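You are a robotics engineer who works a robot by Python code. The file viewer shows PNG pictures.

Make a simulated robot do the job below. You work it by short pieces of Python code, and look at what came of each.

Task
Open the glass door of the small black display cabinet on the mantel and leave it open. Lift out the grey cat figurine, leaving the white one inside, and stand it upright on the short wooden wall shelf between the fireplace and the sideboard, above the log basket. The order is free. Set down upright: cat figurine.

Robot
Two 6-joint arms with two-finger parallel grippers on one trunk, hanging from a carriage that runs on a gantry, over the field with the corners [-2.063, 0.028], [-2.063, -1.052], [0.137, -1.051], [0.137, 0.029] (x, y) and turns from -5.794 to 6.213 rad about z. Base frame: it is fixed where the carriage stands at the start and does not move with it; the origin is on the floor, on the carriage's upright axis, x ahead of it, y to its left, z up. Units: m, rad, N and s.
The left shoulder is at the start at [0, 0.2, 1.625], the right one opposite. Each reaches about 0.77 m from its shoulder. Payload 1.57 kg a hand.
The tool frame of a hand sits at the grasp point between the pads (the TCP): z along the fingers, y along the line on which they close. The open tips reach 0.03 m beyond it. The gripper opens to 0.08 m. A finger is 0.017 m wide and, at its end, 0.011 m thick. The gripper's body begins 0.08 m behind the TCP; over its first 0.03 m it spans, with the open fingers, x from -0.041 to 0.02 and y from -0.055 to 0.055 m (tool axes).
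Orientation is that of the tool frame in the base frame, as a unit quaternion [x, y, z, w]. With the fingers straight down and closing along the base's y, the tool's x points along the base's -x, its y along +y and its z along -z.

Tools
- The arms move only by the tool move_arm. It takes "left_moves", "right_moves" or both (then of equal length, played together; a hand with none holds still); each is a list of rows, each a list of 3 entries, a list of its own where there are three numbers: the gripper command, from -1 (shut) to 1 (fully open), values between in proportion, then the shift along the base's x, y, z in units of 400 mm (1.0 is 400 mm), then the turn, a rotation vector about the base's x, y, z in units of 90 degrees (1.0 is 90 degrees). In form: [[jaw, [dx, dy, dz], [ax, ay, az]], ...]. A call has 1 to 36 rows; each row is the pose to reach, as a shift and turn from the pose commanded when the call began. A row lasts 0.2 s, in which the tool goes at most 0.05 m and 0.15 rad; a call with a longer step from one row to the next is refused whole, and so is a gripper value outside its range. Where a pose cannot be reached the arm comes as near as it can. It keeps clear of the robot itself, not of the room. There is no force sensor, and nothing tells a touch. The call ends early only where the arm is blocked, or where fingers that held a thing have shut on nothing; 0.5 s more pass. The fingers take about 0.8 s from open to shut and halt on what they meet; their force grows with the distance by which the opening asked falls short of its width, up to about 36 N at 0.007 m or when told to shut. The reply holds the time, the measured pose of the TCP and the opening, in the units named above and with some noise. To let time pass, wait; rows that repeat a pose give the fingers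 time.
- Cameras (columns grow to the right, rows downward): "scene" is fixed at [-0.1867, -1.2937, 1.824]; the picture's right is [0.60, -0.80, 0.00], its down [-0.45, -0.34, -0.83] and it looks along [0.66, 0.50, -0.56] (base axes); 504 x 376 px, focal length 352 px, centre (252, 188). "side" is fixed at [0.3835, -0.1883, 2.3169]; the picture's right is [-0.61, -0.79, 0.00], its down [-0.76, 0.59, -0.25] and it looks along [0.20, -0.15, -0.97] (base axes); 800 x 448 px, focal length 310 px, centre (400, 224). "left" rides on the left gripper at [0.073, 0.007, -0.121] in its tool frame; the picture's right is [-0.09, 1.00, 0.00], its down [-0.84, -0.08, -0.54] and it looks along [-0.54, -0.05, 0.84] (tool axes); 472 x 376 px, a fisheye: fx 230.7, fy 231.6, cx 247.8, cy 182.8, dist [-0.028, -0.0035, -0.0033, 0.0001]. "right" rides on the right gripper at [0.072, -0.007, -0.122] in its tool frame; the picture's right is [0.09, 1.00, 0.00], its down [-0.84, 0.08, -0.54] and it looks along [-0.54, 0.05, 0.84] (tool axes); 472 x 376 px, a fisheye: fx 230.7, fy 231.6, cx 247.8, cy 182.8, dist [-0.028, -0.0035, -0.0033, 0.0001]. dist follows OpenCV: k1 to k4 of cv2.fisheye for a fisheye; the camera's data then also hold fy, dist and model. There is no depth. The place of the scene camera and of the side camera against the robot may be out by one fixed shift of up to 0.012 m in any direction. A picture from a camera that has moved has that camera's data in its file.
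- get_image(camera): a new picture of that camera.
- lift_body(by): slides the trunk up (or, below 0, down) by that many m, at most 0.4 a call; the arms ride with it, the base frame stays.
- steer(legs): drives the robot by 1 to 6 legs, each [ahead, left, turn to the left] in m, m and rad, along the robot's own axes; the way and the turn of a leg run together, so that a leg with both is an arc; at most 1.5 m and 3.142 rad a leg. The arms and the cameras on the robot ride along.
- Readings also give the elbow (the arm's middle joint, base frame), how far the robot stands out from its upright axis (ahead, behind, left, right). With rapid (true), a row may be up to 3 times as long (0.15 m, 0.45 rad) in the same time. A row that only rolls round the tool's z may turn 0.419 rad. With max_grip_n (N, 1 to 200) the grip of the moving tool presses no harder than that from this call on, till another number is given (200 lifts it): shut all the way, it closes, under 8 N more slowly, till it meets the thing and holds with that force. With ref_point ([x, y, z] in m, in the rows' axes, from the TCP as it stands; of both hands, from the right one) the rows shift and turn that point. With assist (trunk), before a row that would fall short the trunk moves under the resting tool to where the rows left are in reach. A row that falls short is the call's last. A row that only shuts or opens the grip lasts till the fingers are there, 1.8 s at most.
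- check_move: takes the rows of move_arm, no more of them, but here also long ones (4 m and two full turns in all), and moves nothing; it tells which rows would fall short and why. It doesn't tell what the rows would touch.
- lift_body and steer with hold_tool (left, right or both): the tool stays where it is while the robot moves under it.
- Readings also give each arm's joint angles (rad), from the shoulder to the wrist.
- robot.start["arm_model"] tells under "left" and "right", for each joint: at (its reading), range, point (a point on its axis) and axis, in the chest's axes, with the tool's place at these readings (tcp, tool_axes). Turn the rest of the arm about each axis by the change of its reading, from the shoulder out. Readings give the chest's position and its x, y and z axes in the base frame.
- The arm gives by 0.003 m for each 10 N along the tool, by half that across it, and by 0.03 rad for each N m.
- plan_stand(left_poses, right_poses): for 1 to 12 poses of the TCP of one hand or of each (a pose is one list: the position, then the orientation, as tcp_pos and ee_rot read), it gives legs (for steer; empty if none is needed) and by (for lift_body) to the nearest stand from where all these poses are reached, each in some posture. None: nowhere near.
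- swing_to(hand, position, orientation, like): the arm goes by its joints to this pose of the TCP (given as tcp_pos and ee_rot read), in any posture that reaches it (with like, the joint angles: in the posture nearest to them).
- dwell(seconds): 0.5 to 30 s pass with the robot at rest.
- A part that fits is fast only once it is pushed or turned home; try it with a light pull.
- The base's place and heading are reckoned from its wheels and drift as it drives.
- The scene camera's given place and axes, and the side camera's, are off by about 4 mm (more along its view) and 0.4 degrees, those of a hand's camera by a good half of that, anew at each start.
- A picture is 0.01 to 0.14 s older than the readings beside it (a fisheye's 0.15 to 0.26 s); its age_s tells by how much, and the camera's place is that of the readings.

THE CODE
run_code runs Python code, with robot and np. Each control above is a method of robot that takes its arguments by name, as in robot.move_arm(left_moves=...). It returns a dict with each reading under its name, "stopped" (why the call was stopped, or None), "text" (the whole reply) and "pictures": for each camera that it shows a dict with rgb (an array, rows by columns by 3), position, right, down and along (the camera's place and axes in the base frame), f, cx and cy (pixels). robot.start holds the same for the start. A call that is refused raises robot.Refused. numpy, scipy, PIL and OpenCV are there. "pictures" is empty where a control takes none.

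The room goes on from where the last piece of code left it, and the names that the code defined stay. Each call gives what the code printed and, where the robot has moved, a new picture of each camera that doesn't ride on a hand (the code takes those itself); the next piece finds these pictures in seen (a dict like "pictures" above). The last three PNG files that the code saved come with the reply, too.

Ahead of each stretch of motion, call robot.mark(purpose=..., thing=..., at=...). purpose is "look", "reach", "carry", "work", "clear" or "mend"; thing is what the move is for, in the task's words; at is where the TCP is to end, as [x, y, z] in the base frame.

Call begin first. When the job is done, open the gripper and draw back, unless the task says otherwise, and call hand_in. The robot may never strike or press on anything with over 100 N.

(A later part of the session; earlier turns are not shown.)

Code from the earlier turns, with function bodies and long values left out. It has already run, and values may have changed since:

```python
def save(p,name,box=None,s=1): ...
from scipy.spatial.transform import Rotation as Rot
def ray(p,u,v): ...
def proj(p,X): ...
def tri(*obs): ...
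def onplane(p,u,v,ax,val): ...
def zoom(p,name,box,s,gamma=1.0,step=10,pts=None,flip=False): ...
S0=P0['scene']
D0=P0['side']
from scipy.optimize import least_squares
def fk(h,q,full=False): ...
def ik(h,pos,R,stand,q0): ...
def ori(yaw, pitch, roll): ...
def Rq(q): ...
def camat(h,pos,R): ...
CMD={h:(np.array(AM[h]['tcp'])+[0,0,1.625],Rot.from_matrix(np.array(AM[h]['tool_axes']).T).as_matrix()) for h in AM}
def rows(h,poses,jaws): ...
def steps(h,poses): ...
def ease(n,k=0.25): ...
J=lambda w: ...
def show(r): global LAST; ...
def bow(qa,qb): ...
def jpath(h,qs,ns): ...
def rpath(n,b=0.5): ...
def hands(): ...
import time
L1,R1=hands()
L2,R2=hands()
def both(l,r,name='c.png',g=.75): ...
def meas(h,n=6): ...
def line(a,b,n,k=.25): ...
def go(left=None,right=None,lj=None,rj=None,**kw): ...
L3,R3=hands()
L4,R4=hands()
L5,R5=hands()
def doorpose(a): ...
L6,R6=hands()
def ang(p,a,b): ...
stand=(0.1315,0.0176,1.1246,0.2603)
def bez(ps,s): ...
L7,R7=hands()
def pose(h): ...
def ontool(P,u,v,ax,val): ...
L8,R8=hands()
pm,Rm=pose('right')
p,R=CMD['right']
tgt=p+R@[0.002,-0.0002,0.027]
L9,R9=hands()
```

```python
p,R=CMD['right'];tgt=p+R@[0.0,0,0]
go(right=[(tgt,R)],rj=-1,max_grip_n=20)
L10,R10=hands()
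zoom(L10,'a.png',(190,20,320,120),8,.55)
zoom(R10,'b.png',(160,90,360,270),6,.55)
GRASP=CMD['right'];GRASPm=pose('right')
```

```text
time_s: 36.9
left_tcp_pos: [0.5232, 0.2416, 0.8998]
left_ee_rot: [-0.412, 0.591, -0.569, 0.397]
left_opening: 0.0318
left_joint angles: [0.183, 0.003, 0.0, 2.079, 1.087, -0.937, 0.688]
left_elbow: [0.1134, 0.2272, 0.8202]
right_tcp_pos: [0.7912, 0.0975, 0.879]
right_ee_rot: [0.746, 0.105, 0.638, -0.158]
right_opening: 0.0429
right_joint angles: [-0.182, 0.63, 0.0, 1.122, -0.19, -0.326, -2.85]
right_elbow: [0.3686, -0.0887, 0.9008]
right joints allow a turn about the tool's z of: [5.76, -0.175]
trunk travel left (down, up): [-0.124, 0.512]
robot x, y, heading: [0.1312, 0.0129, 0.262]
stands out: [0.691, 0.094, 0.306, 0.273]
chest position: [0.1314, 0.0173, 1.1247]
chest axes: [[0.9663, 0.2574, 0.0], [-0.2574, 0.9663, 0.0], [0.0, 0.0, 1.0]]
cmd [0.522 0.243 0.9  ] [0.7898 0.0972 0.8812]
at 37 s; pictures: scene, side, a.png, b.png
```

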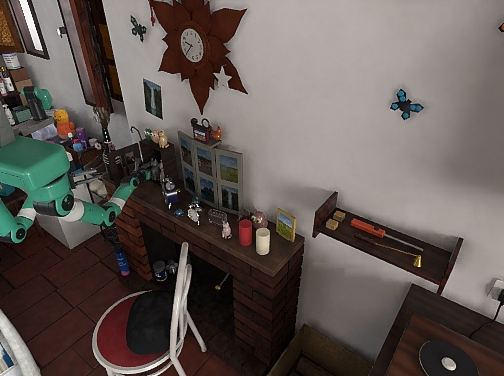

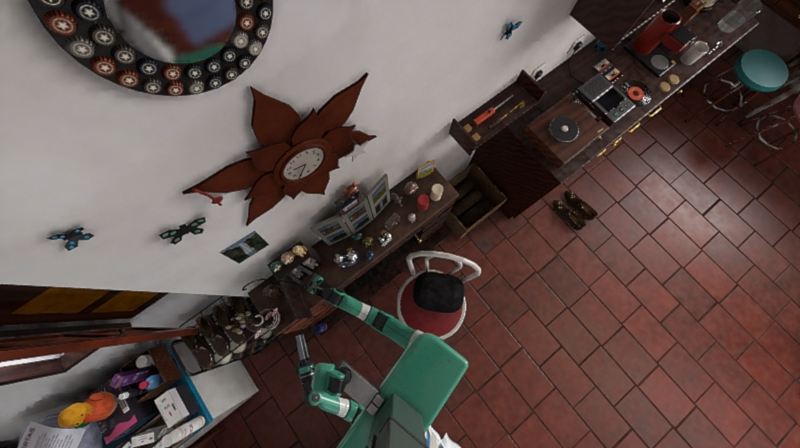

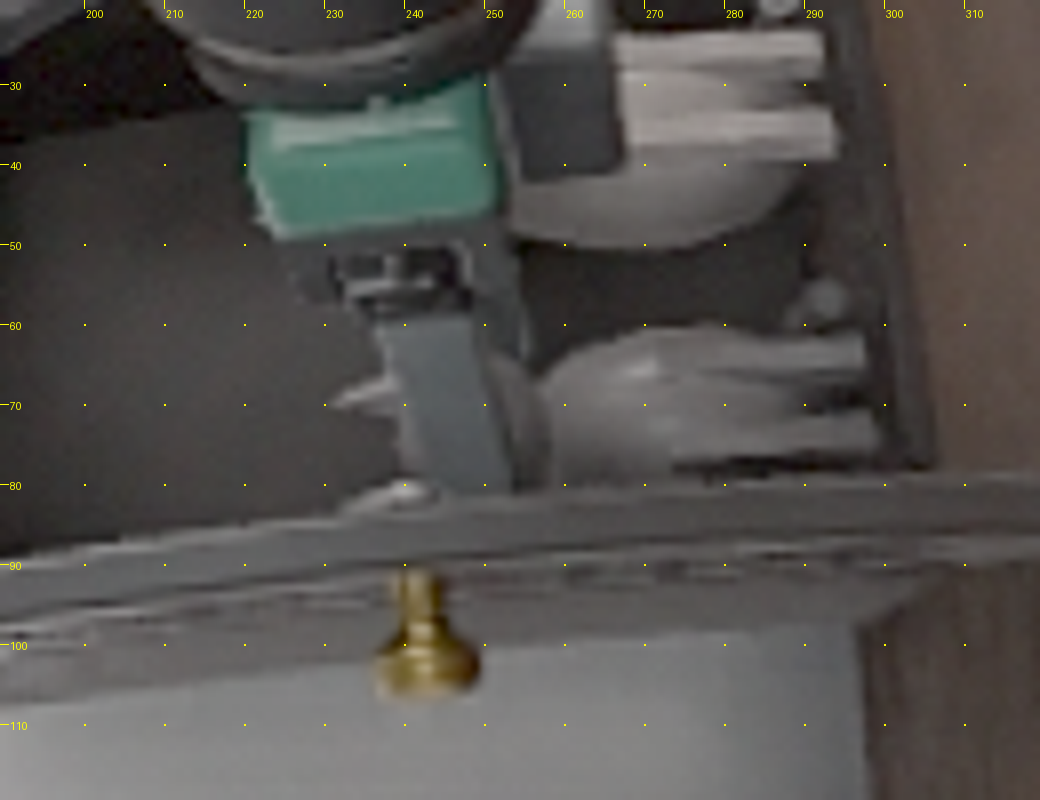

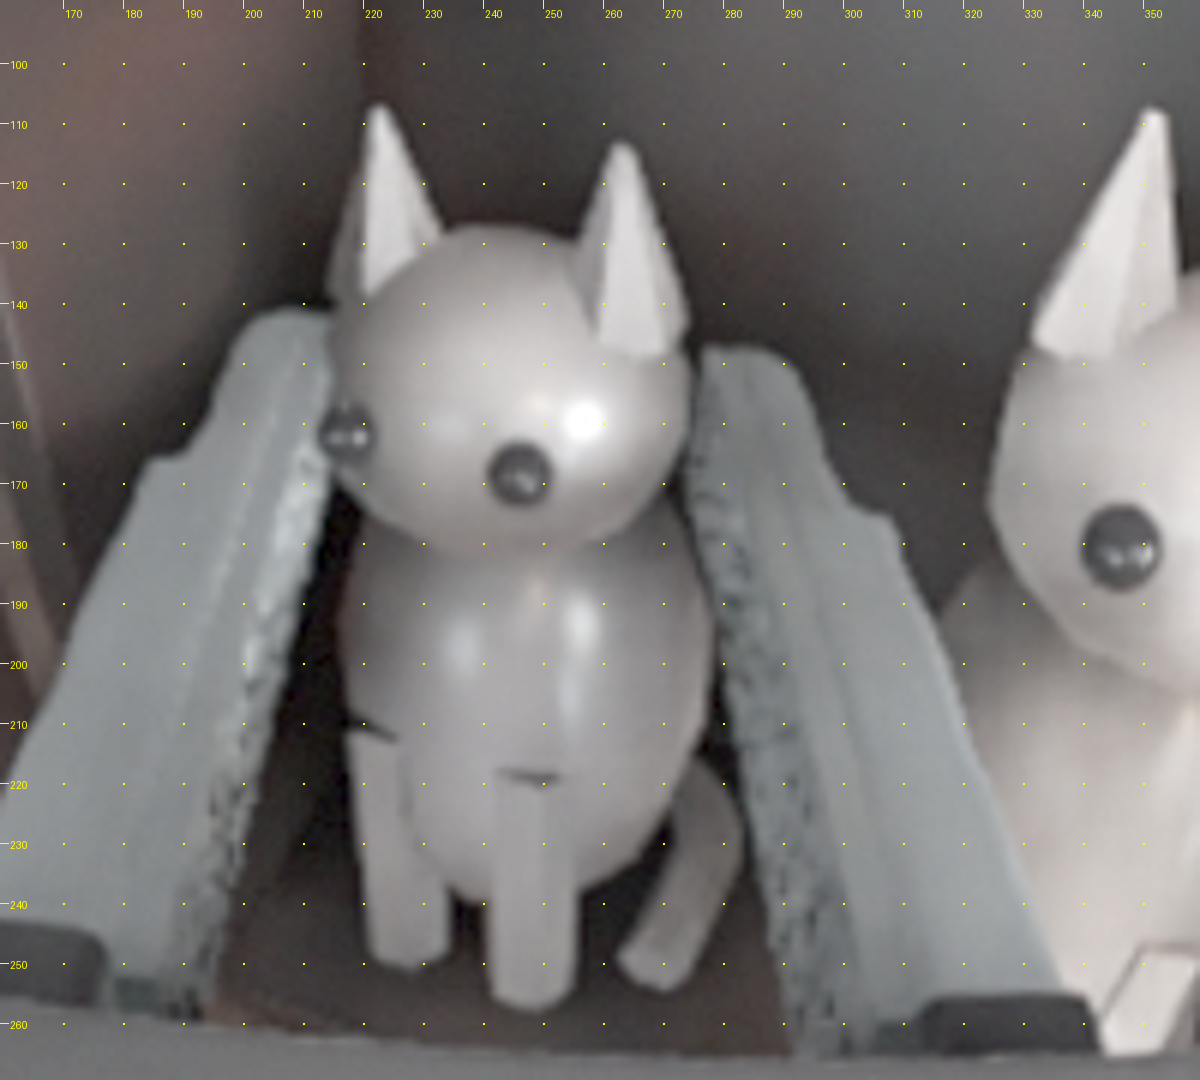

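```python
p,R=CMD['right']
ctrl=[p,p+[-0.002,-0.001,0.016],p+[-0.03,-0.006,0.012],p+[-0.08,-0.016,0.016],np.array([0.665,0.058,0.915])]
P=[(bez(ctrl,s),R) for s in ease(15,.3)]
print(np.array([x[0]-p for x in P]));print(ik('right',*P[-1],stand,LAST['right_joint angles']))
robot.mark(purpose='carry',thing='grey cat figurine',at=P[-1][0].tolist())
go(right=P,rj=-1)
L11,R11=hands();both(L11,R11)
zoom(R11,'b.png',(160,90,360,270),6,.55)
print('turntable',tri((S0,447,363),(D0,564,128)),'sideboard corner',onplane(S0,412,283,0,.88))
```

```text
[[-0.0001 -0.      0.0007]
 [-0.0006 -0.0002  0.0025]
 [-0.0022 -0.0006  0.0051]
 [-0.0057 -0.0014  0.0079]
 [-0.0124 -0.0028  0.0104]
 [-0.0216 -0.0048  0.0123]
 [-0.0331 -0.0074  0.0138]
 [-0.0464 -0.0107  0.0155]
 [-0.0614 -0.0148  0.0175]
 [-0.0776 -0.0198  0.0203]
 [-0.0941 -0.0256  0.024 ]
 [-0.1075 -0.0311  0.0277]
 [-0.1171 -0.0354  0.0309]
 [-0.1229 -0.0382  0.033 ]
 [-0.1248 -0.0392  0.0338]]
(array([-0.2375,  0.2331,  0.    ,  1.9543, -0.1634, -0.7637, -2.9025]), np.float64(5.942090337419562e-11))
time_s: 40.5
left_tcp_pos: [0.5229, 0.2415, 0.8997]
left_ee_rot: [-0.412, 0.591, -0.569, 0.397]
left_opening: 0.0318
left_joint angles: [0.183, 0.003, 0.0, 2.079, 1.087, -0.937, 0.688]
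left_elbow: [0.1134, 0.2272, 0.8202]
right_tcp_pos: [0.6647, 0.0578, 0.9142]
right_ee_rot: [0.749, 0.105, 0.636, -0.156]
right_opening: 0.039
right_joint angles: [-0.241, 0.232, 0.0, 1.957, -0.173, -0.77, -2.897]
right_elbow: [0.2732, -0.124, 0.8367]
right joints allow a turn about the tool's z of: [5.934, 0.0]
trunk travel left (down, up): [-0.124, 0.512]
robot x, y, heading: [0.1312, 0.0129, 0.262]
stands out: [0.559, 0.094, 0.306, 0.276]
chest position: [0.1312, 0.0172, 1.1247]
chest axes: [[0.9663, 0.2574, -0.0003], [-0.2574, 0.9663, 0.0001], [0.0003, 0.0, 1.0]]
cmd [0.522 0.243 0.9  ] [0.665 0.058 0.915]
turntable (array([ 0.5621, -1.4039,  0.8854]), [0.002, 0.002]) sideboard corner [ 0.88   -1.2372  0.7987]
at 40 s; pictures: scene, side, c.png, b.png
```

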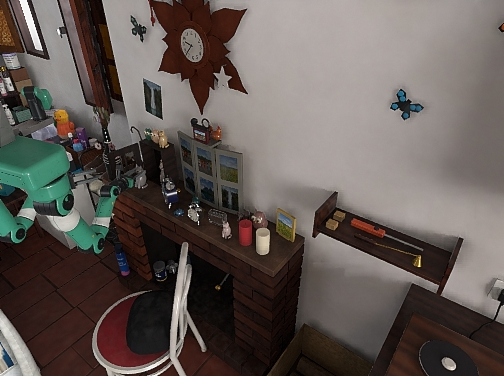

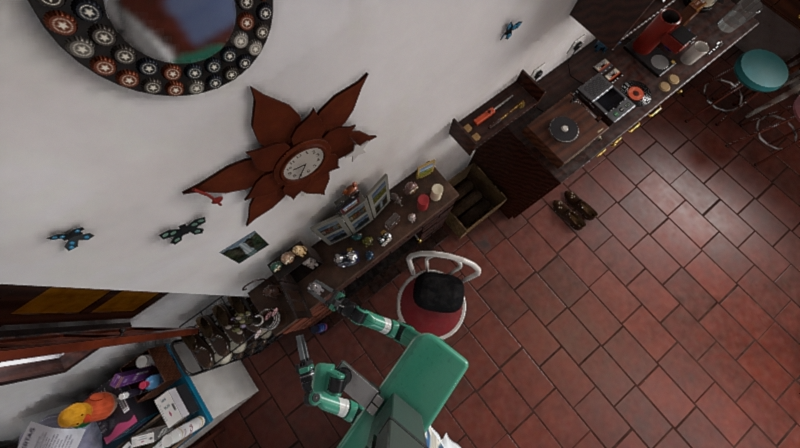

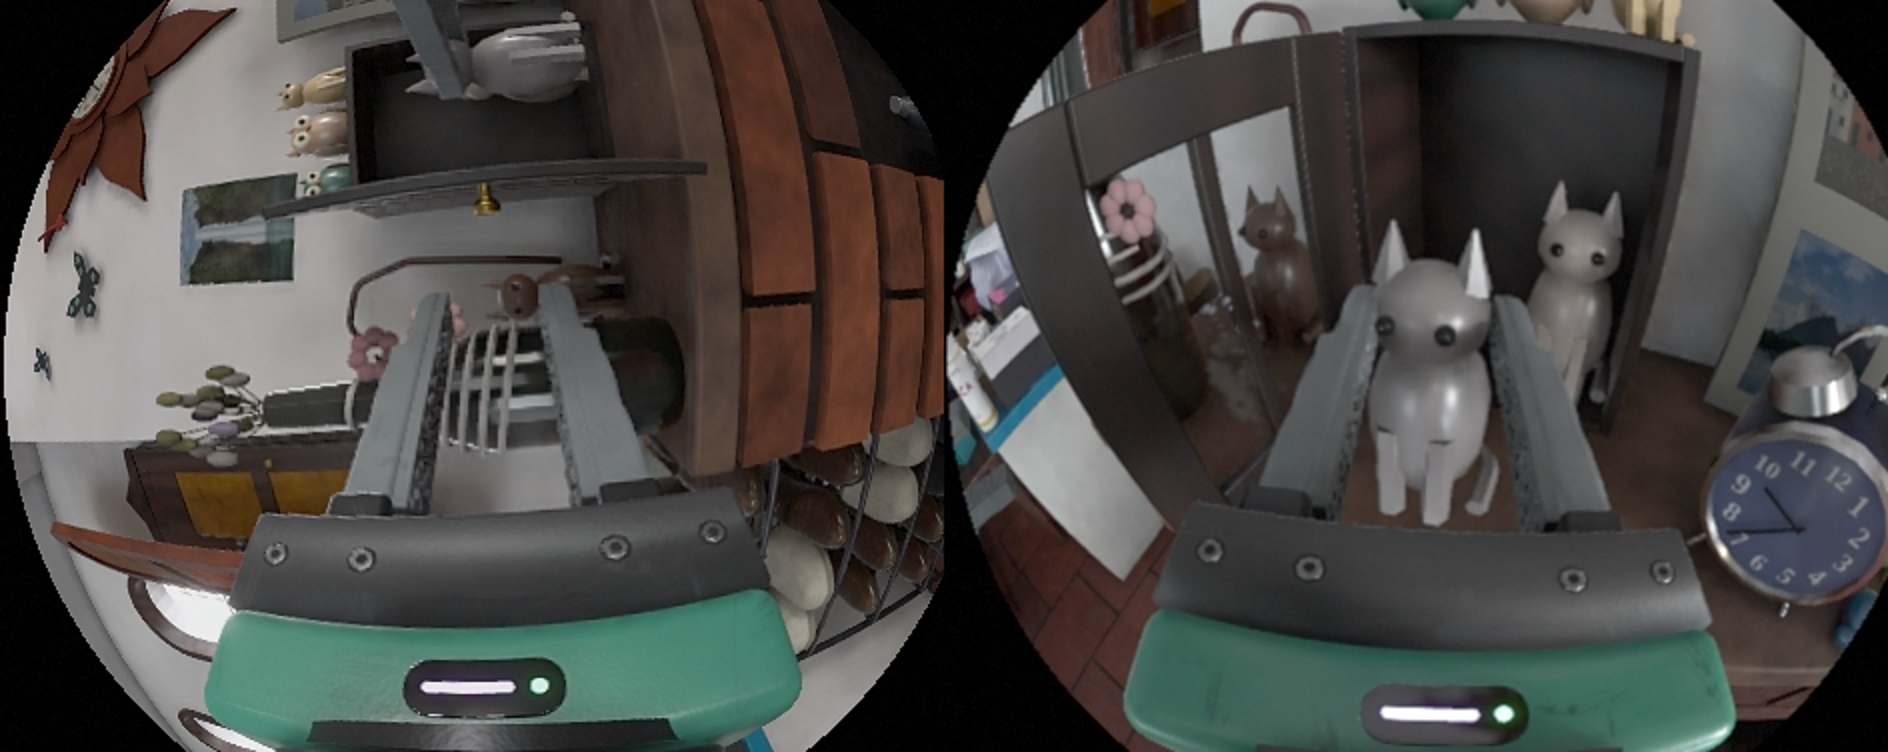

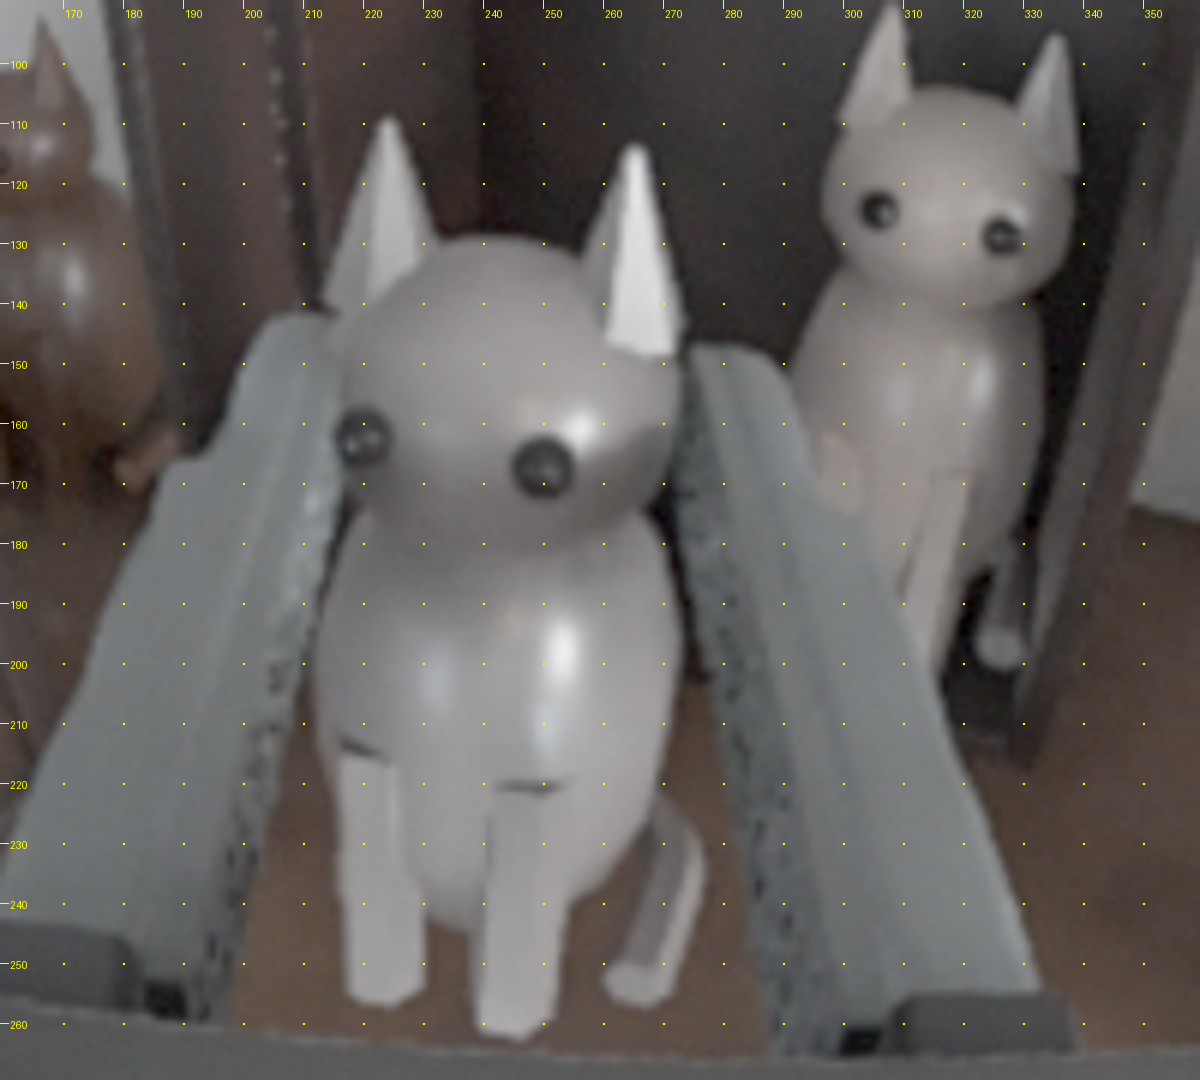

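```python
robot.mark(purpose='carry',thing='grey cat figurine',at=[0.665,-1.22,1.175])
r=show(robot.lift_body(by=0.26));time.sleep(.3)
L12,R12=hands()
zoom(R12,'b.png',(160,90,360,270),6,.55)
zoom(L12,'a.png',(180,0,320,80),8,.55)
```

```text
time_s: 44.3
left_tcp_pos: [0.5219, 0.2421, 1.1578]
left_ee_rot: [-0.412, 0.591, -0.569, 0.397]
left_opening: 0.0318
left_joint angles: [0.183, 0.003, 0.0, 2.077, 1.089, -0.937, 0.686]
left_elbow: [0.1102, 0.2255, 1.0815]
right_tcp_pos: [0.6654, 0.0576, 1.1734]
right_ee_rot: [0.749, 0.105, 0.636, -0.156]
right_opening: 0.039
right_joint angles: [-0.241, 0.232, 0.0, 1.957, -0.173, -0.771, -2.897]
right_elbow: [0.2747, -0.1254, 1.1007]
trunk travel left (down, up): [-0.384, 0.252]
robot x, y, heading: [0.1312, 0.0129, 0.262]
stands out: [0.559, 0.094, 0.306, 0.276]
chest position: [0.132, 0.017, 1.3846]
chest axes: [[0.9663, 0.2574, -0.0003], [-0.2574, 0.9663, 0.0001], [0.0003, 0.0, 1.0]]
at 44 s; pictures: scene, side, b.png, a.png
```

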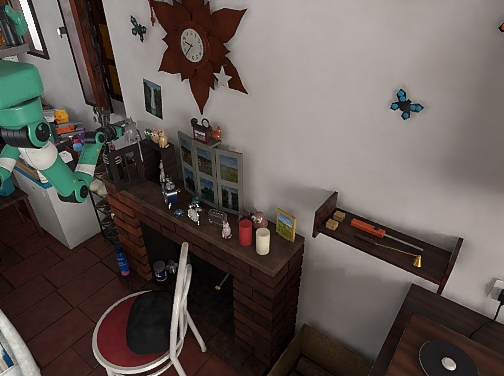

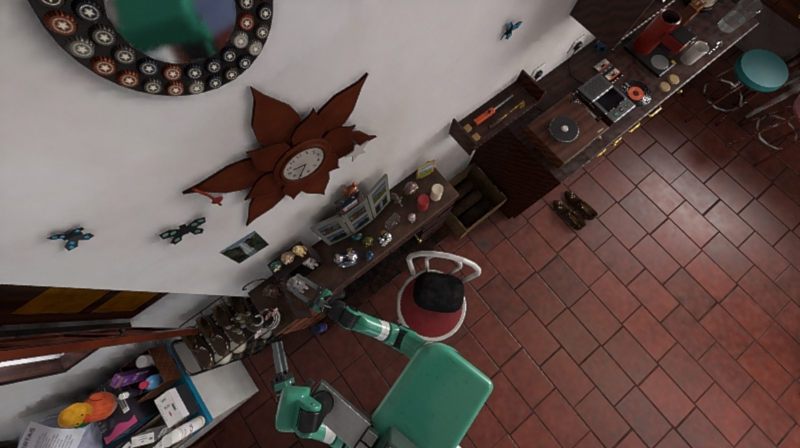

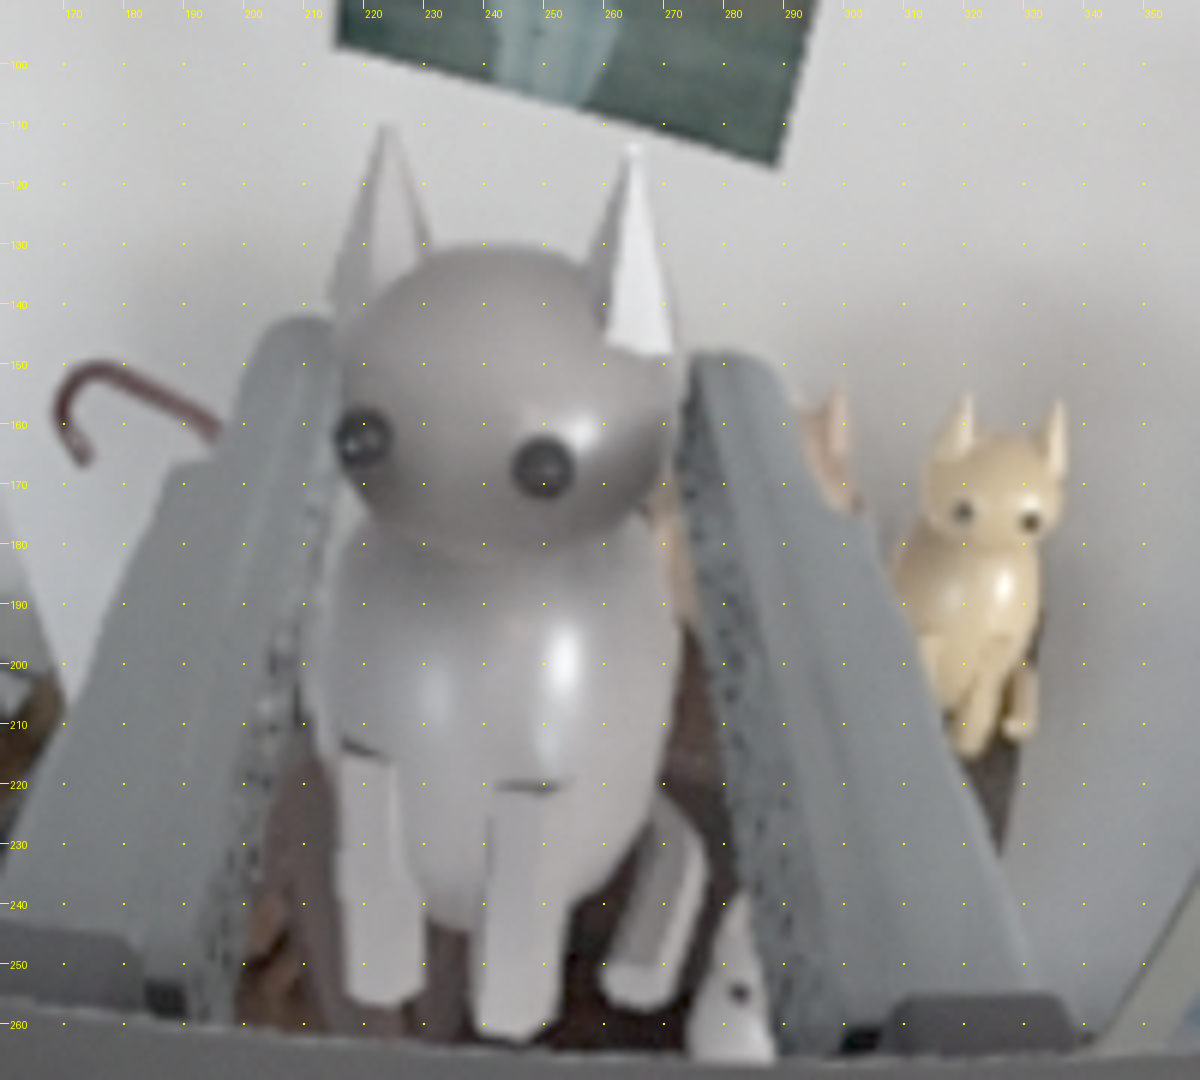

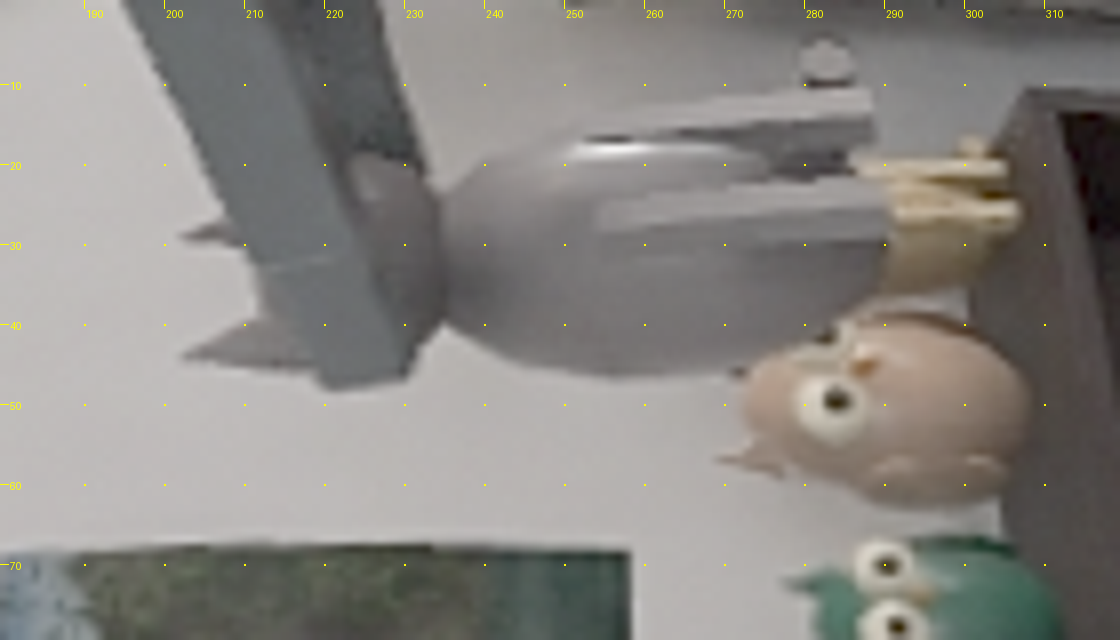

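```python
def leg(h,d,t):
    c=np.array(d);k=1 if abs(t)<1e-6 else (t/2)/np.sin(t/2);a=-(h+t/2)
    v=k*np.array([[np.cos(a),-np.sin(a)],[np.sin(a),np.cos(a)]])@c
    return [float(v[0]),float(v[1]),t]
legs=[leg(0.261,(-0.018,-0.87),0.0),leg(0.261,(0.005,-0.18),-0.33)];print(legs)
robot.mark(purpose='carry',thing='grey cat figurine',at=[0.635,-1.17,1.174])
r=show(robot.steer(legs=legs));time.sleep(.3)
L13,R13=hands();both(L13,R13)
```

```text
[[-0.241891110916744, -0.8358903579175103, 0.0], [-0.012332374484171068, -0.1804682204535399, -0.33]]
time_s: 50.2
left_tcp_pos: [0.5627, -0.9337, 1.1592]
left_ee_rot: [-0.313, 0.649, -0.624, 0.302]
left_opening: 0.0318
left_joint angles: [0.183, 0.003, 0.0, 2.079, 1.087, -0.939, 0.688]
left_elbow: [0.1694, -0.8233, 1.0817]
right_tcp_pos: [0.6393, -1.1554, 1.1747]
right_ee_rot: [0.755, -0.017, 0.654, -0.053]
right_opening: 0.039
right_joint angles: [-0.239, 0.23, 0.0, 1.957, -0.169, -0.766, -2.897]
right_elbow: [0.2077, -1.2045, 1.0952]
trunk travel left (down, up): [-0.384, 0.252]
robot x, y, heading: [0.1233, -1.0251, -0.06]
stands out: [0.559, 0.094, 0.306, 0.276]
chest position: [0.1207, -1.0247, 1.3835]
chest axes: [[0.9983, -0.0588, -0.0003], [0.0588, 0.9983, -0.0001], [0.0003, 0.0001, 1.0]]
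at 50 s; pictures: scene, side, c.png
```

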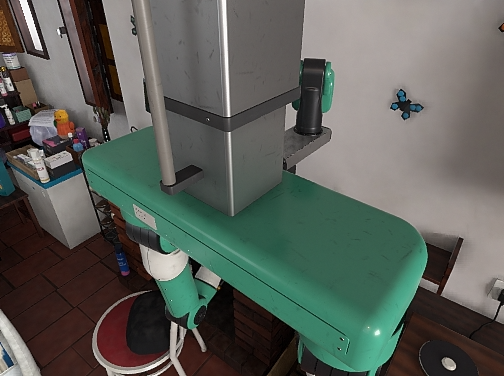

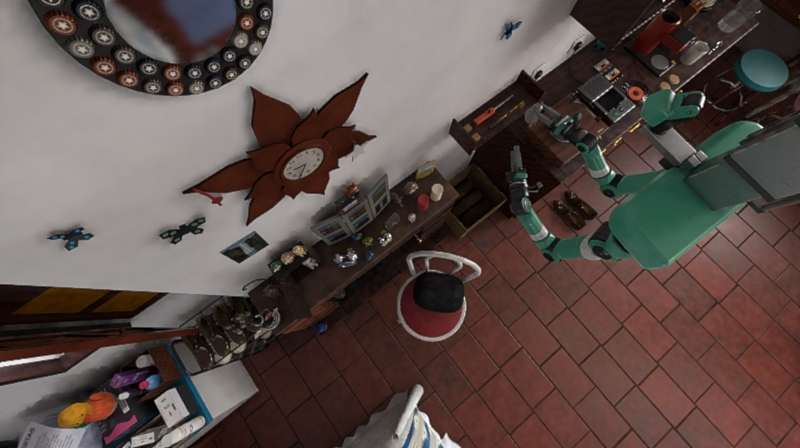

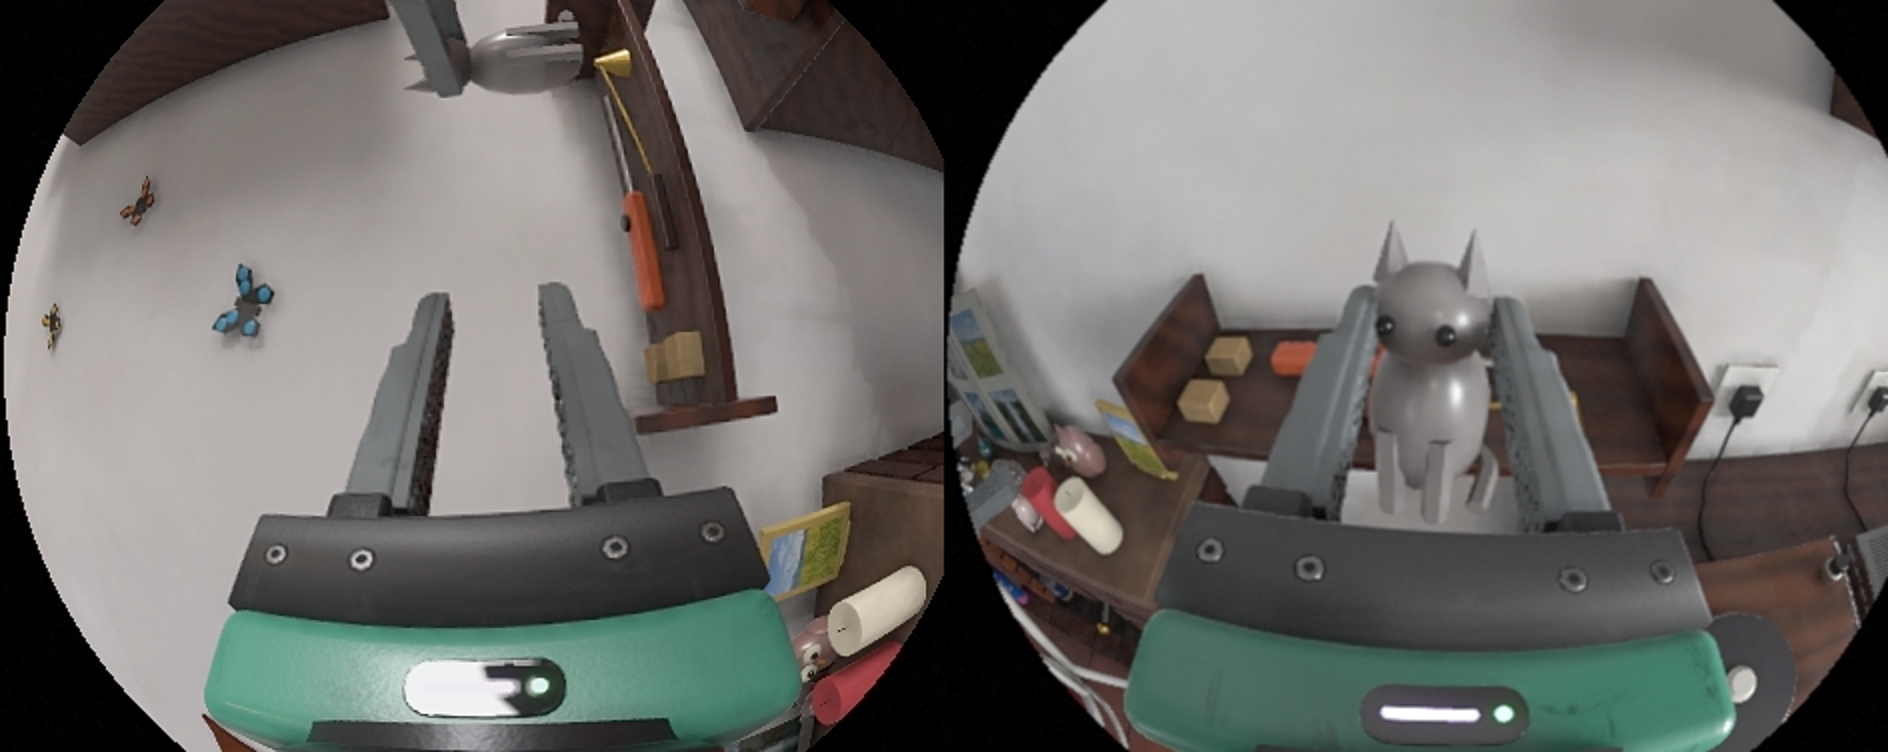

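```python
zoom(L13,'a.png',(190,0,400,230),5,.55)
zoom(R13,'b.png',(75,125,235,255),7,.55)
zoom(R13,'c.png',(200,100,400,270),6,.55)
zoom(seen['side'],'d.png',(435,60,585,165),8,0.6)
```

```text
at 50 s; pictures: b.png, c.png, d.png
```

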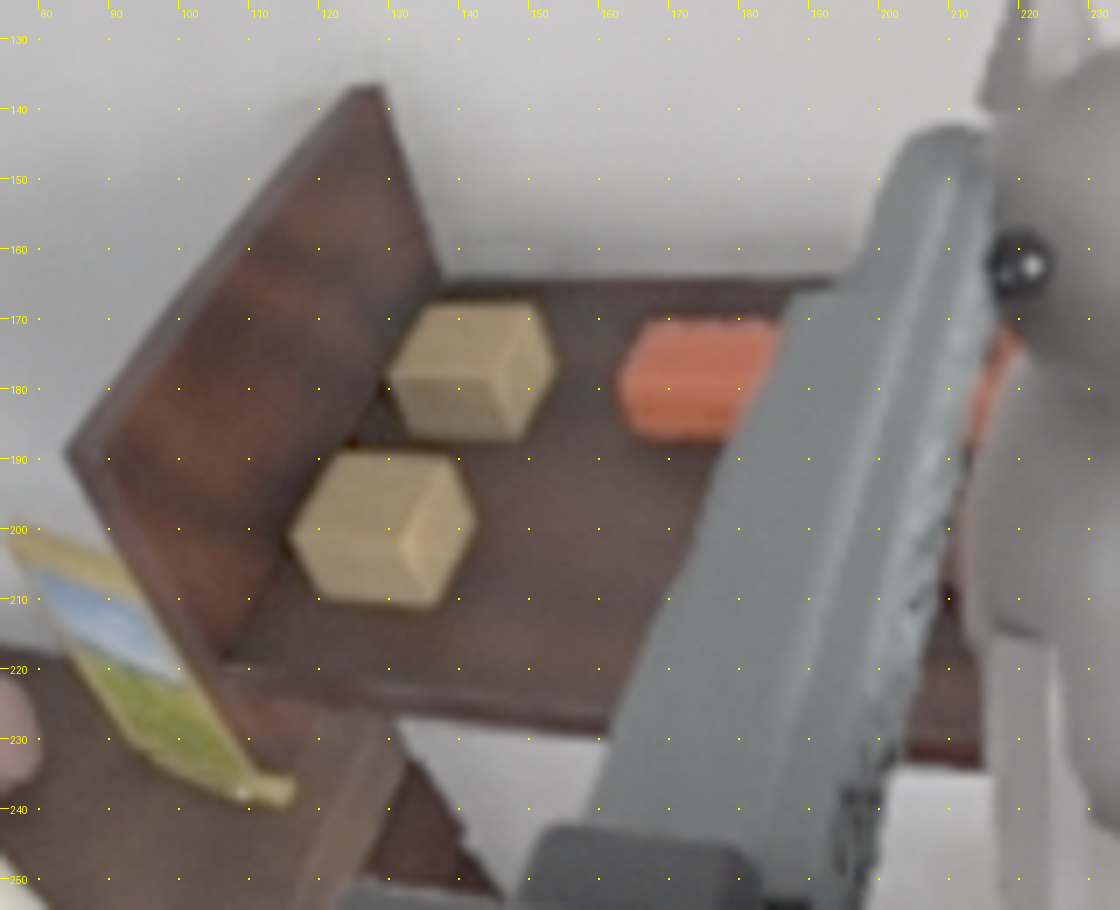

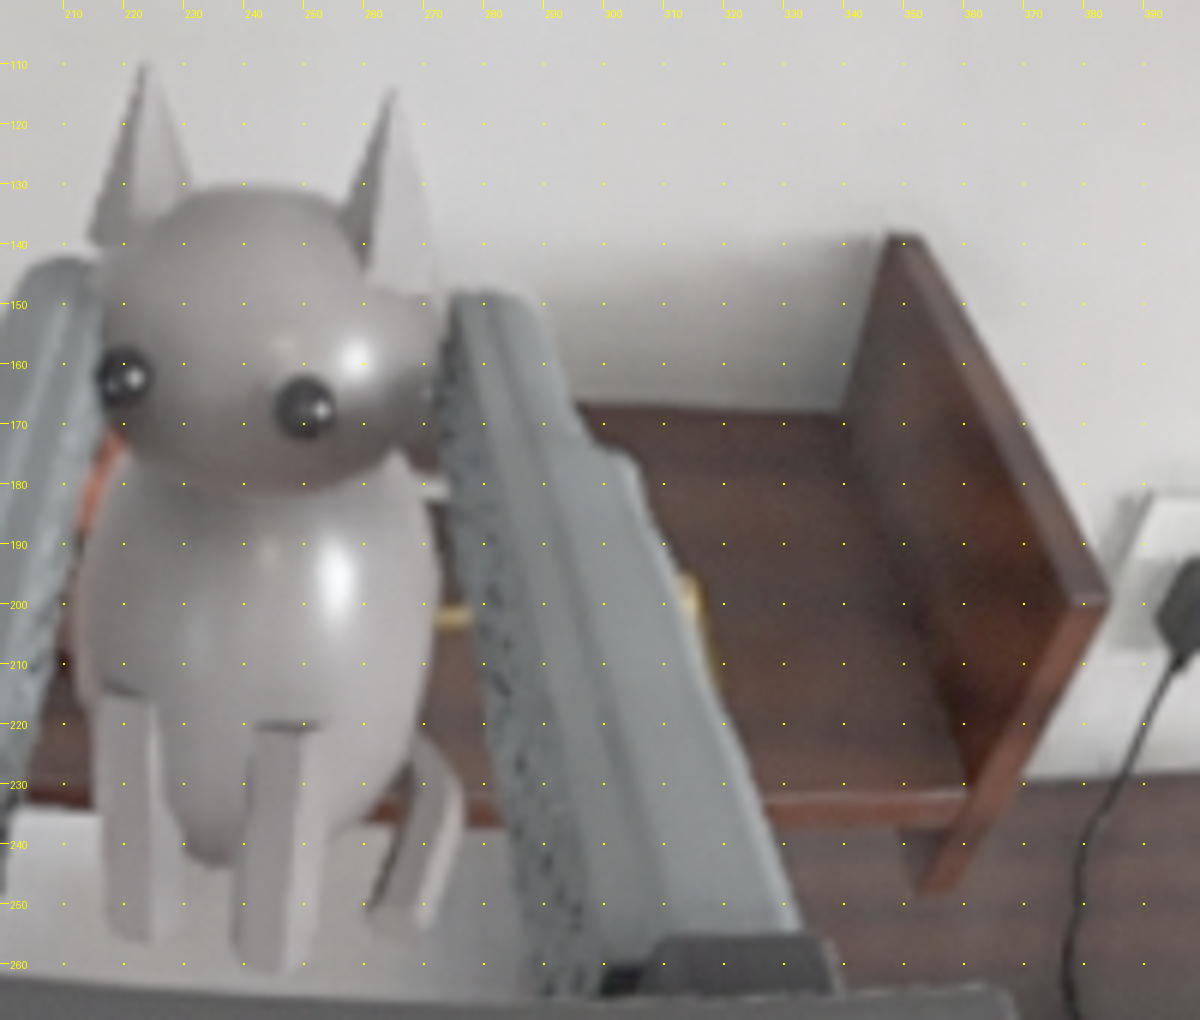

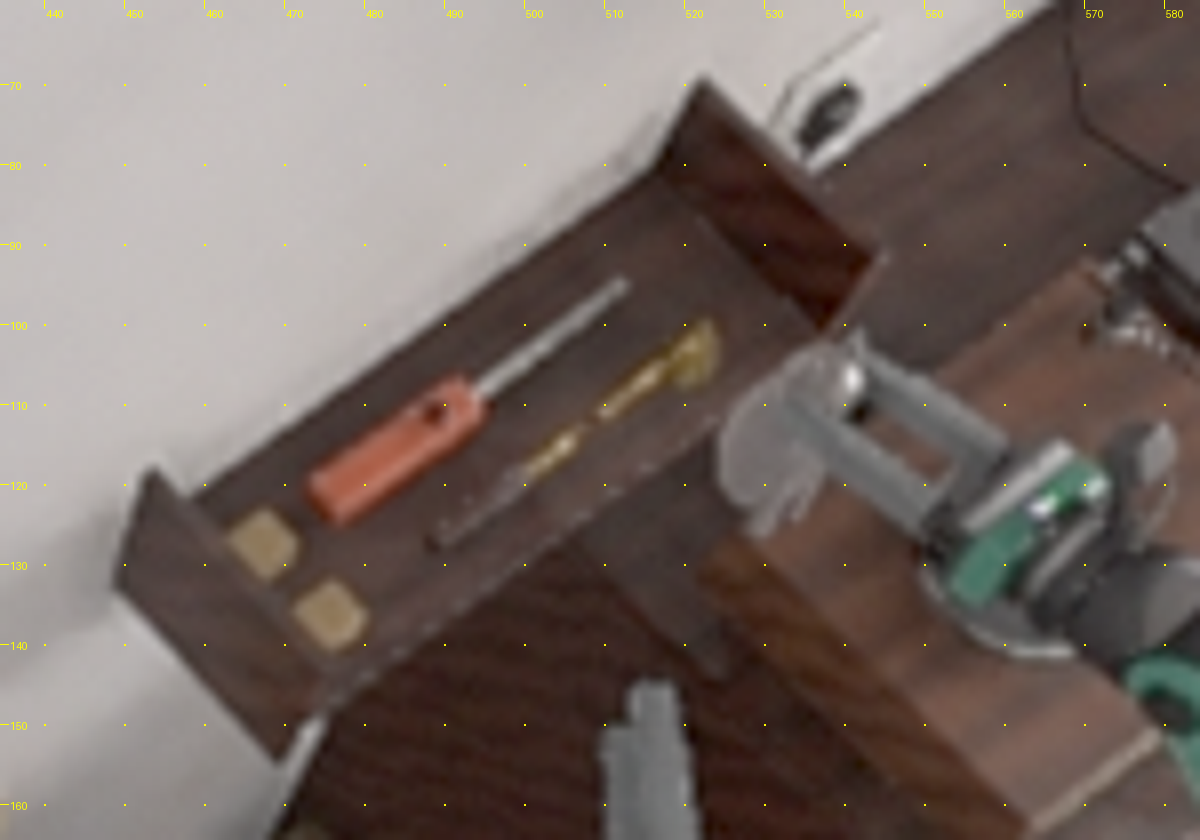

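View /workdir/runs/start0/a.png

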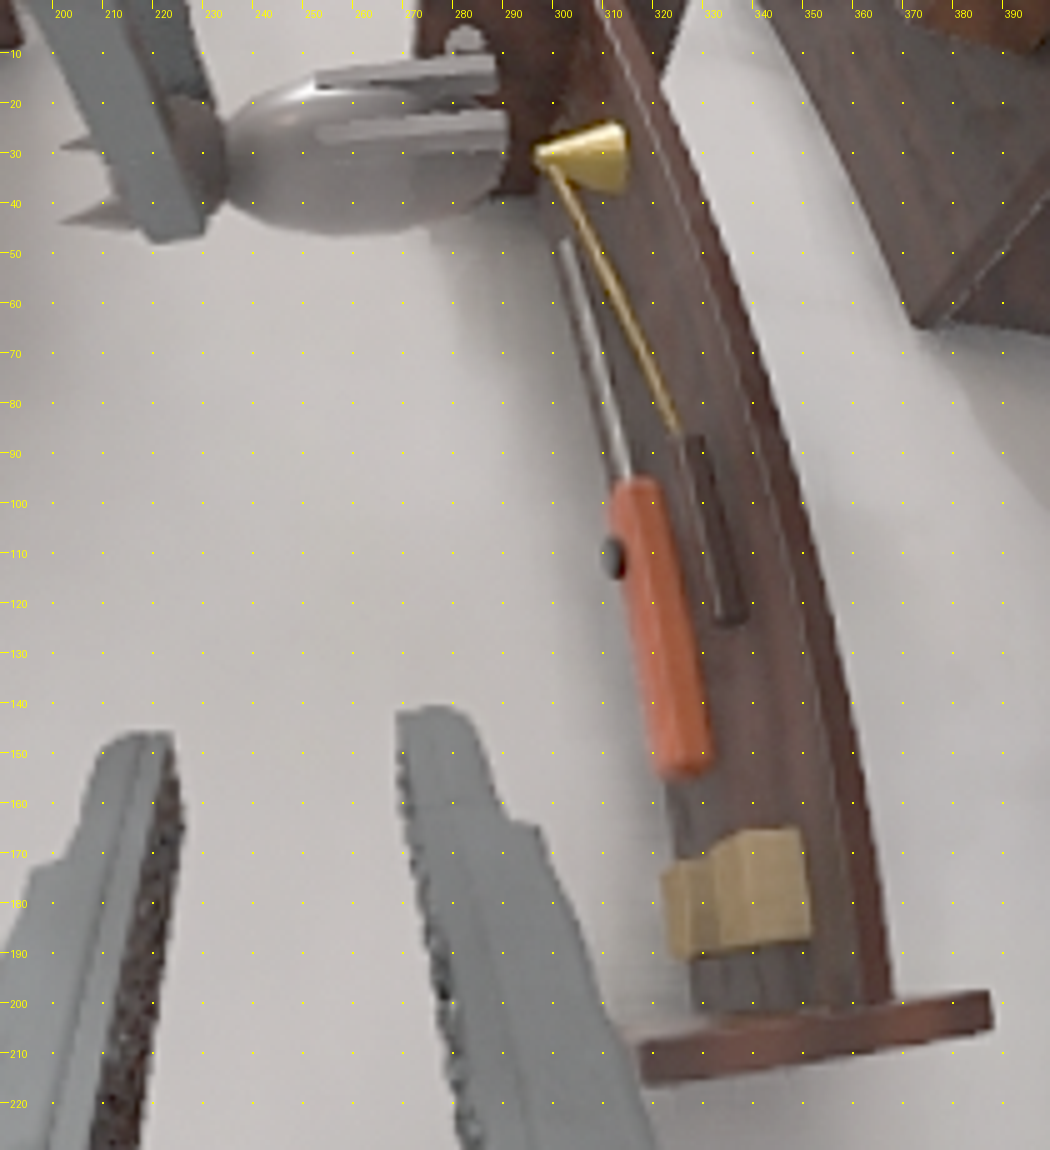

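```python
OBS={
'knob':[(L1,369.8,112.3),(L2,246,118),(R2,123,164.3),(L3,243.6,139),(L4,246.5,156.5)],
'glassTR':[(L1,307,128),(L2,179,143),(R2,103.5,109)],
'eyeR':[(L1,366,182),(L2,263.5,194.3),(L6,253.2,107),(R6,88.6,166),(R7,247.5,119.2),(L7,246.5,66.8),(R8,246.3,147)],
'eyeL':[(L1,365.5,195.5),(L2,264.5,208),(L6,254.3,119.4),(R7,229.3,116.5),(L7,247.7,77)],
'earR':[(L1,343,179),(L2,241,190.3),(L6,235,110.7),(R6,90.5,145),(R7,258.3,85.5),(L7,230.5,70),(R8,261,99.5)],
'earL':[(L1,343.5,196.7),(L2,243.7,208.5),(R6,79.8,147),(R7,233,83),(L7,232,83.5),(R8,226.5,95.7)],
'footR':[(L6,313.5,102.5),(R6,105.5,209.3),(R7,248.7,191.5),(L7,297.5,63.3),(R8,248,230)],
'footL':[(L6,315.7,114),(R6,97.8,209.7),(R7,233.5,187.5),(L7,299.3,73.3),(R8,229.3,224)],
'tail':[(L6,306.7,94.3),(R6,112.5,204.7),(R7,263.3,189),(L7,292.7,56.5),(R8,266.3,227.5)],
'weye':[(L1,360,142),(L2,250.5,151),(L6,242,73),(R6,111.3,157),(R7,308.3,120.7),(R8,331,153.7),(R9,345.7,180),(R11,306,124.5)],
'wear':[(L1,333,145.3),(L2,225.5,155.3),(L6,222.5,83.3),(R6,109.5,133),(R7,310.5,78.5),(R8,334.5,93),(R9,351.3,106.5)],
'itr':[(L6,172.3,55.5),(R6,116.5,85)],
'boardTop':[(L13,318,217),(R13,83.5,189)],
'shelfFL':[(L13,361,200),(R13,106.5,219.5)],
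'cubeFRb':[(L13,349,165),(R13,135.7,211.3)],
'cubeFLb':[(L13,351.7,186.7),(R13,120.7,210)],
'cubeFRt':[(L13,336.7,165.5),(R13,131.3,202)],
'snuffer':[(L13,297,30),(R13,313.5,197)],
'h earR':[(L13,201.7,29),(R13,265,113.5)],'h earL':[(L13,201.7,44),(R13,224,109.5)],
'h footR':[(L13,288.5,13.7),(R13,244.7,258)],'h footL':[(L13,290.7,25.3),(R13,223.3,252)],'h tail':[(L13,282.7,7.3),(R13,265.7,253.5)]}
LEFTS=[L1,L2,L3,L4,L5,L6,L7,L8,L9,L10,L11,L12,L13]
def isleft(p): return any(p is x for x in LEFTS)
def corr(p,c,left=None):
    c=c[:6] if (isleft(p) if left is None else left) else c[6:]
    M=np.array([p['right'],p['down'],p['along']]).T;M2=M@Rot.from_rotvec(c[:3]).as_matrix()
    q=dict(p);q.update(position=np.array(p['position'])+M@c[3:],right=M2[:,0],down=M2[:,1],along=M2[:,2]);return q
tips=[(R7,np.array([0.7052,0.0639,0.8901]),Rq([0.747,0.104,0.637,-0.158]),.0518,(210,142),(282,148.5)),(L3,np.array([0.7016,0.0176,0.8968]),Rq([-0.421,0.583,-0.562,0.409]),.032,(223.3,146),(269,141.5))]
names=list(OBS);X0=np.array([tri(*OBS[n])[0] for n in names])
def res(x):
    c=x[:12];tz=x[12];X=x[13:].reshape(-1,3);r=[c/np.array([.007]*3+[.003]*3+[.007]*3+[.003]*3),[(tz-.028)/.002]]
    for n,Xi in zip(names,X):
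        for p,u,v in OBS[n]: r.append((proj(corr(p,c),Xi)-[u,v])/.8)
    for P,p,R,w,a,b in tips:
        for s,uv in ((-1,a),(1,b)): r.append((proj(corr(P,c),p+R@[.0075,s*w/2,tz])-uv)/.7)
    return np.concatenate(r)
s=least_squares(res,np.r_[np.zeros(12),.028,X0.ravel()],x_scale=.003);CAL=s.x[:12];print(CAL,s.x[12],np.sqrt(np.mean(s.fun**2)))
W=dict(zip(names,s.x[13:].reshape(-1,3)))
for n in names:print(n,W[n])
ks=['earR','earL','footR','footL','tail'];A=np.array([W[k] for k in ks]);B=np.array([W['h '+k] for k in ks])
Rc,e=Rot.align_vectors(B-B.mean(0),A-A.mean(0));print('cat up',Rc.apply([0,0,1]),Rc.as_euler('ZYX',degrees=True),e)
Rr=corr(R13,CAL);Ll=corr(L13,CAL);zs=np.mean([W[k][2] for k in('shelfFL','cubeFRb','cubeFLb')])
print('zs',zs,'front right',onplane(Rr,361,231.3,2,zs),'back right',onplane(Rr,339.5,168,2,zs),'back left',onplane(Rr,138,164,2,zs),'board top',onplane(Rr,377.5,198.5,0,W['boardTop'][0]))
print('lighter tip',onplane(Ll,302.7,47,0,W['snuffer'][0]+.058),'cone',onplane(Ll,314,24,2,zs),onplane(Ll,314,37.5,2,zs),'handle end',onplane(Ll,336,124,2,zs+.005))
```

```text
[ 0.004   0.0019  0.0056 -0.0003  0.0014 -0.0016 -0.0089 -0.0007  0.0067  0.0036 -0.0011 -0.001 ] 0.02868709493408743 0.6316967822248428
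knob [ 0.7513 -0.0011  0.8968]
glassTR [0.7687 0.0157 0.9766]
eyeR [0.7931 0.0965 0.8828]
eyeL [0.7932 0.1162 0.883 ]
earR [0.8142 0.093  0.912 ]
earL [0.8141 0.1203 0.9119]
footR [0.7907 0.0962 0.7896]
footL [0.7907 0.1162 0.7896]
tail [0.7957 0.0795 0.7955]
weye [0.7893 0.0376 0.8941]
wear [0.8107 0.0419 0.9271]
itr [ 0.7771 -0.01    1.0054]
boardTop [ 0.73   -0.8897  1.0687]
shelfFL [ 0.7289 -0.9047  0.9995]
cubeFRb [ 0.7512 -0.96    1.0018]
cubeFLb [ 0.752  -0.9265  1.0015]
cubeFRt [ 0.7509 -0.9607  1.0237]
snuffer [ 0.7653 -1.2425  1.0335]
h earR [ 0.6659 -1.1666  1.2037]
h earL [ 0.671  -1.1398  1.2043]
h footR [ 0.6354 -1.1527  1.0834]
h footL [ 0.6402 -1.1329  1.084 ]
h tail [ 0.6385 -1.1712  1.0874]
cat up [ 0.0601 -0.0509  0.9969] [-10.8844   3.9391   2.212 ] 0.0013418367961905142
zs 1.000940329372998 front right [ 0.7259 -1.3201  1.0009] back right [ 0.88   -1.3209  1.0009] back left [ 0.8808 -0.906   1.0009] board top [ 0.73   -1.3229  1.0669]
lighter tip [ 0.8233 -1.2419  1.0117] cone [ 0.746  -1.244   1.0009] [ 0.7695 -1.2254  1.0009] handle end [ 0.7663 -1.032   1.0059]
at 50 s; pictures: none, as the robot has not moved
```

```python
print('tail bend',onplane(corr(R8,CAL),276,209,2,.796)-[0.810,0.1065,0.7896])
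pm,Rm=pose('right');CMD['right']=(pm,Rm);CMD['left']=pose('left')
O0=np.array([0.810,0.1065,0.7896]);On=B.mean(0)+Rc.apply(O0-A.mean(0));Ot=Rm.T@(On-pm);print('base in tool',Ot,On)
RP=(Rot.from_euler('z',-21,degrees=True)*Rc.inv()).as_matrix()@Rm
spot=np.array([0.812,-1.277,1.001]);pP=spot-RP@Ot;print('place tcp',pP,RP[:,2],RP[:,1])
stand=(0.1207,-1.0247,1.3835,-0.0588)
P=line(CMD['right'],(pP+[0,0,.075],RP),14,.3);q=LAST['right_joint angles']
for p,R in P:
    q,e=ik('right',p,R,stand,q);print(q,round(e,4))
    assert e<1e-3
print(ik('right',pP,RP,(0.1207,-1.0247,1.3835-.06,-0.0588),q))
robot.mark(purpose='carry',thing='grey cat figurine',at=pP.tolist())
go(right=P,rj=-1)
L14,R14=hands();both(L14,R14)
zoom(L14,'a.png',(210,0,340,90),9,.55)
zoom(R14,'b.png',(160,100,360,280),6,.55)
```

```text
tail bend [ 0.0115 -0.0294  0.0064]
base in tool [-0.0894  0.0013  0.0309] [ 0.657  -1.1464  1.0822]
place tcp [ 0.7884 -1.2772  1.0926] [ 0.989  -0.1222 -0.0827] [-0.1265 -0.9908 -0.0487]
[-0.2331  0.2366  0.      1.9525 -0.1692 -0.7657 -2.8999] 0.0
[-0.2211  0.2495  0.      1.9299 -0.1637 -0.7536 -2.9057] 0.0
[-0.2018  0.2714  0.      1.8912 -0.1555 -0.7328 -2.9146] 0.0
[-0.1764  0.3031  0.      1.8345 -0.1459 -0.7023 -2.9256] 0.0
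[-0.1483  0.3427  0.      1.7627 -0.1376 -0.6637 -2.9363] 0.0
[-0.1221  0.3845  0.      1.6856 -0.1326 -0.6222 -2.9441] 0.0
[-0.0979  0.4285  0.      1.603  -0.1313 -0.5775 -2.9485] 0.0
[-0.0755  0.4752  0.      1.5138 -0.1344 -0.5291 -2.9489] 0.0
[-0.0548  0.5252  0.      1.4169 -0.143  -0.4764 -2.9439] 0.0
[-0.0356  0.579   0.      1.3109 -0.1593 -0.4185 -2.9311] 0.0
[-0.0205  0.6281  0.      1.2125 -0.1823 -0.3649 -2.9109] 0.0
[-0.0103  0.6663  0.      1.1352 -0.2075 -0.323  -2.8876] 0.0
[-0.0043  0.6907  0.      1.0852 -0.2282 -0.296  -2.868 ] 0.0
[-0.0024  0.6991  0.      1.0679 -0.2364 -0.2866 -2.8601] 0.0
(array([-0.0024,  0.6975,  0.    ,  1.0079, -0.2984, -0.2272, -2.7961]), np.float64(2.6234526141865684e-10))
time_s: 54.2
left_tcp_pos: [0.5628, -0.9341, 1.1592]
left_ee_rot: [-0.313, 0.649, -0.624, 0.302]
left_opening: 0.0318
left_joint angles: [0.183, 0.003, 0.0, 2.079, 1.087, -0.939, 0.688]
left_elbow: [0.1694, -0.8233, 1.0817]
right_tcp_pos: [0.7889, -1.2761, 1.1662]
right_ee_rot: [0.734, -0.06, 0.676, 0.023]
right_opening: 0.0393
right_joint angles: [-0.002, 0.7, 0.0, 1.061, -0.216, -0.283, -2.882]
right_elbow: [0.3285, -1.2374, 1.1768]
right joints allow a turn about the tool's z of: [5.934, -0.175]
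trunk travel left (down, up): [-0.384, 0.252]
robot x, y, heading: [0.1233, -1.0256, -0.06]
stands out: [0.714, 0.094, 0.306, 0.263]
chest position: [0.1206, -1.025, 1.3835]
chest axes: [[0.9982, -0.0593, -0.0004], [0.0593, 0.9982, 0.0001], [0.0004, -0.0001, 1.0]]
cmd [ 0.5627 -0.9337  1.1592] [ 0.7884 -1.2772  1.1676]
at 54 s; pictures: scene, side, c.png, a.png, b.png
```

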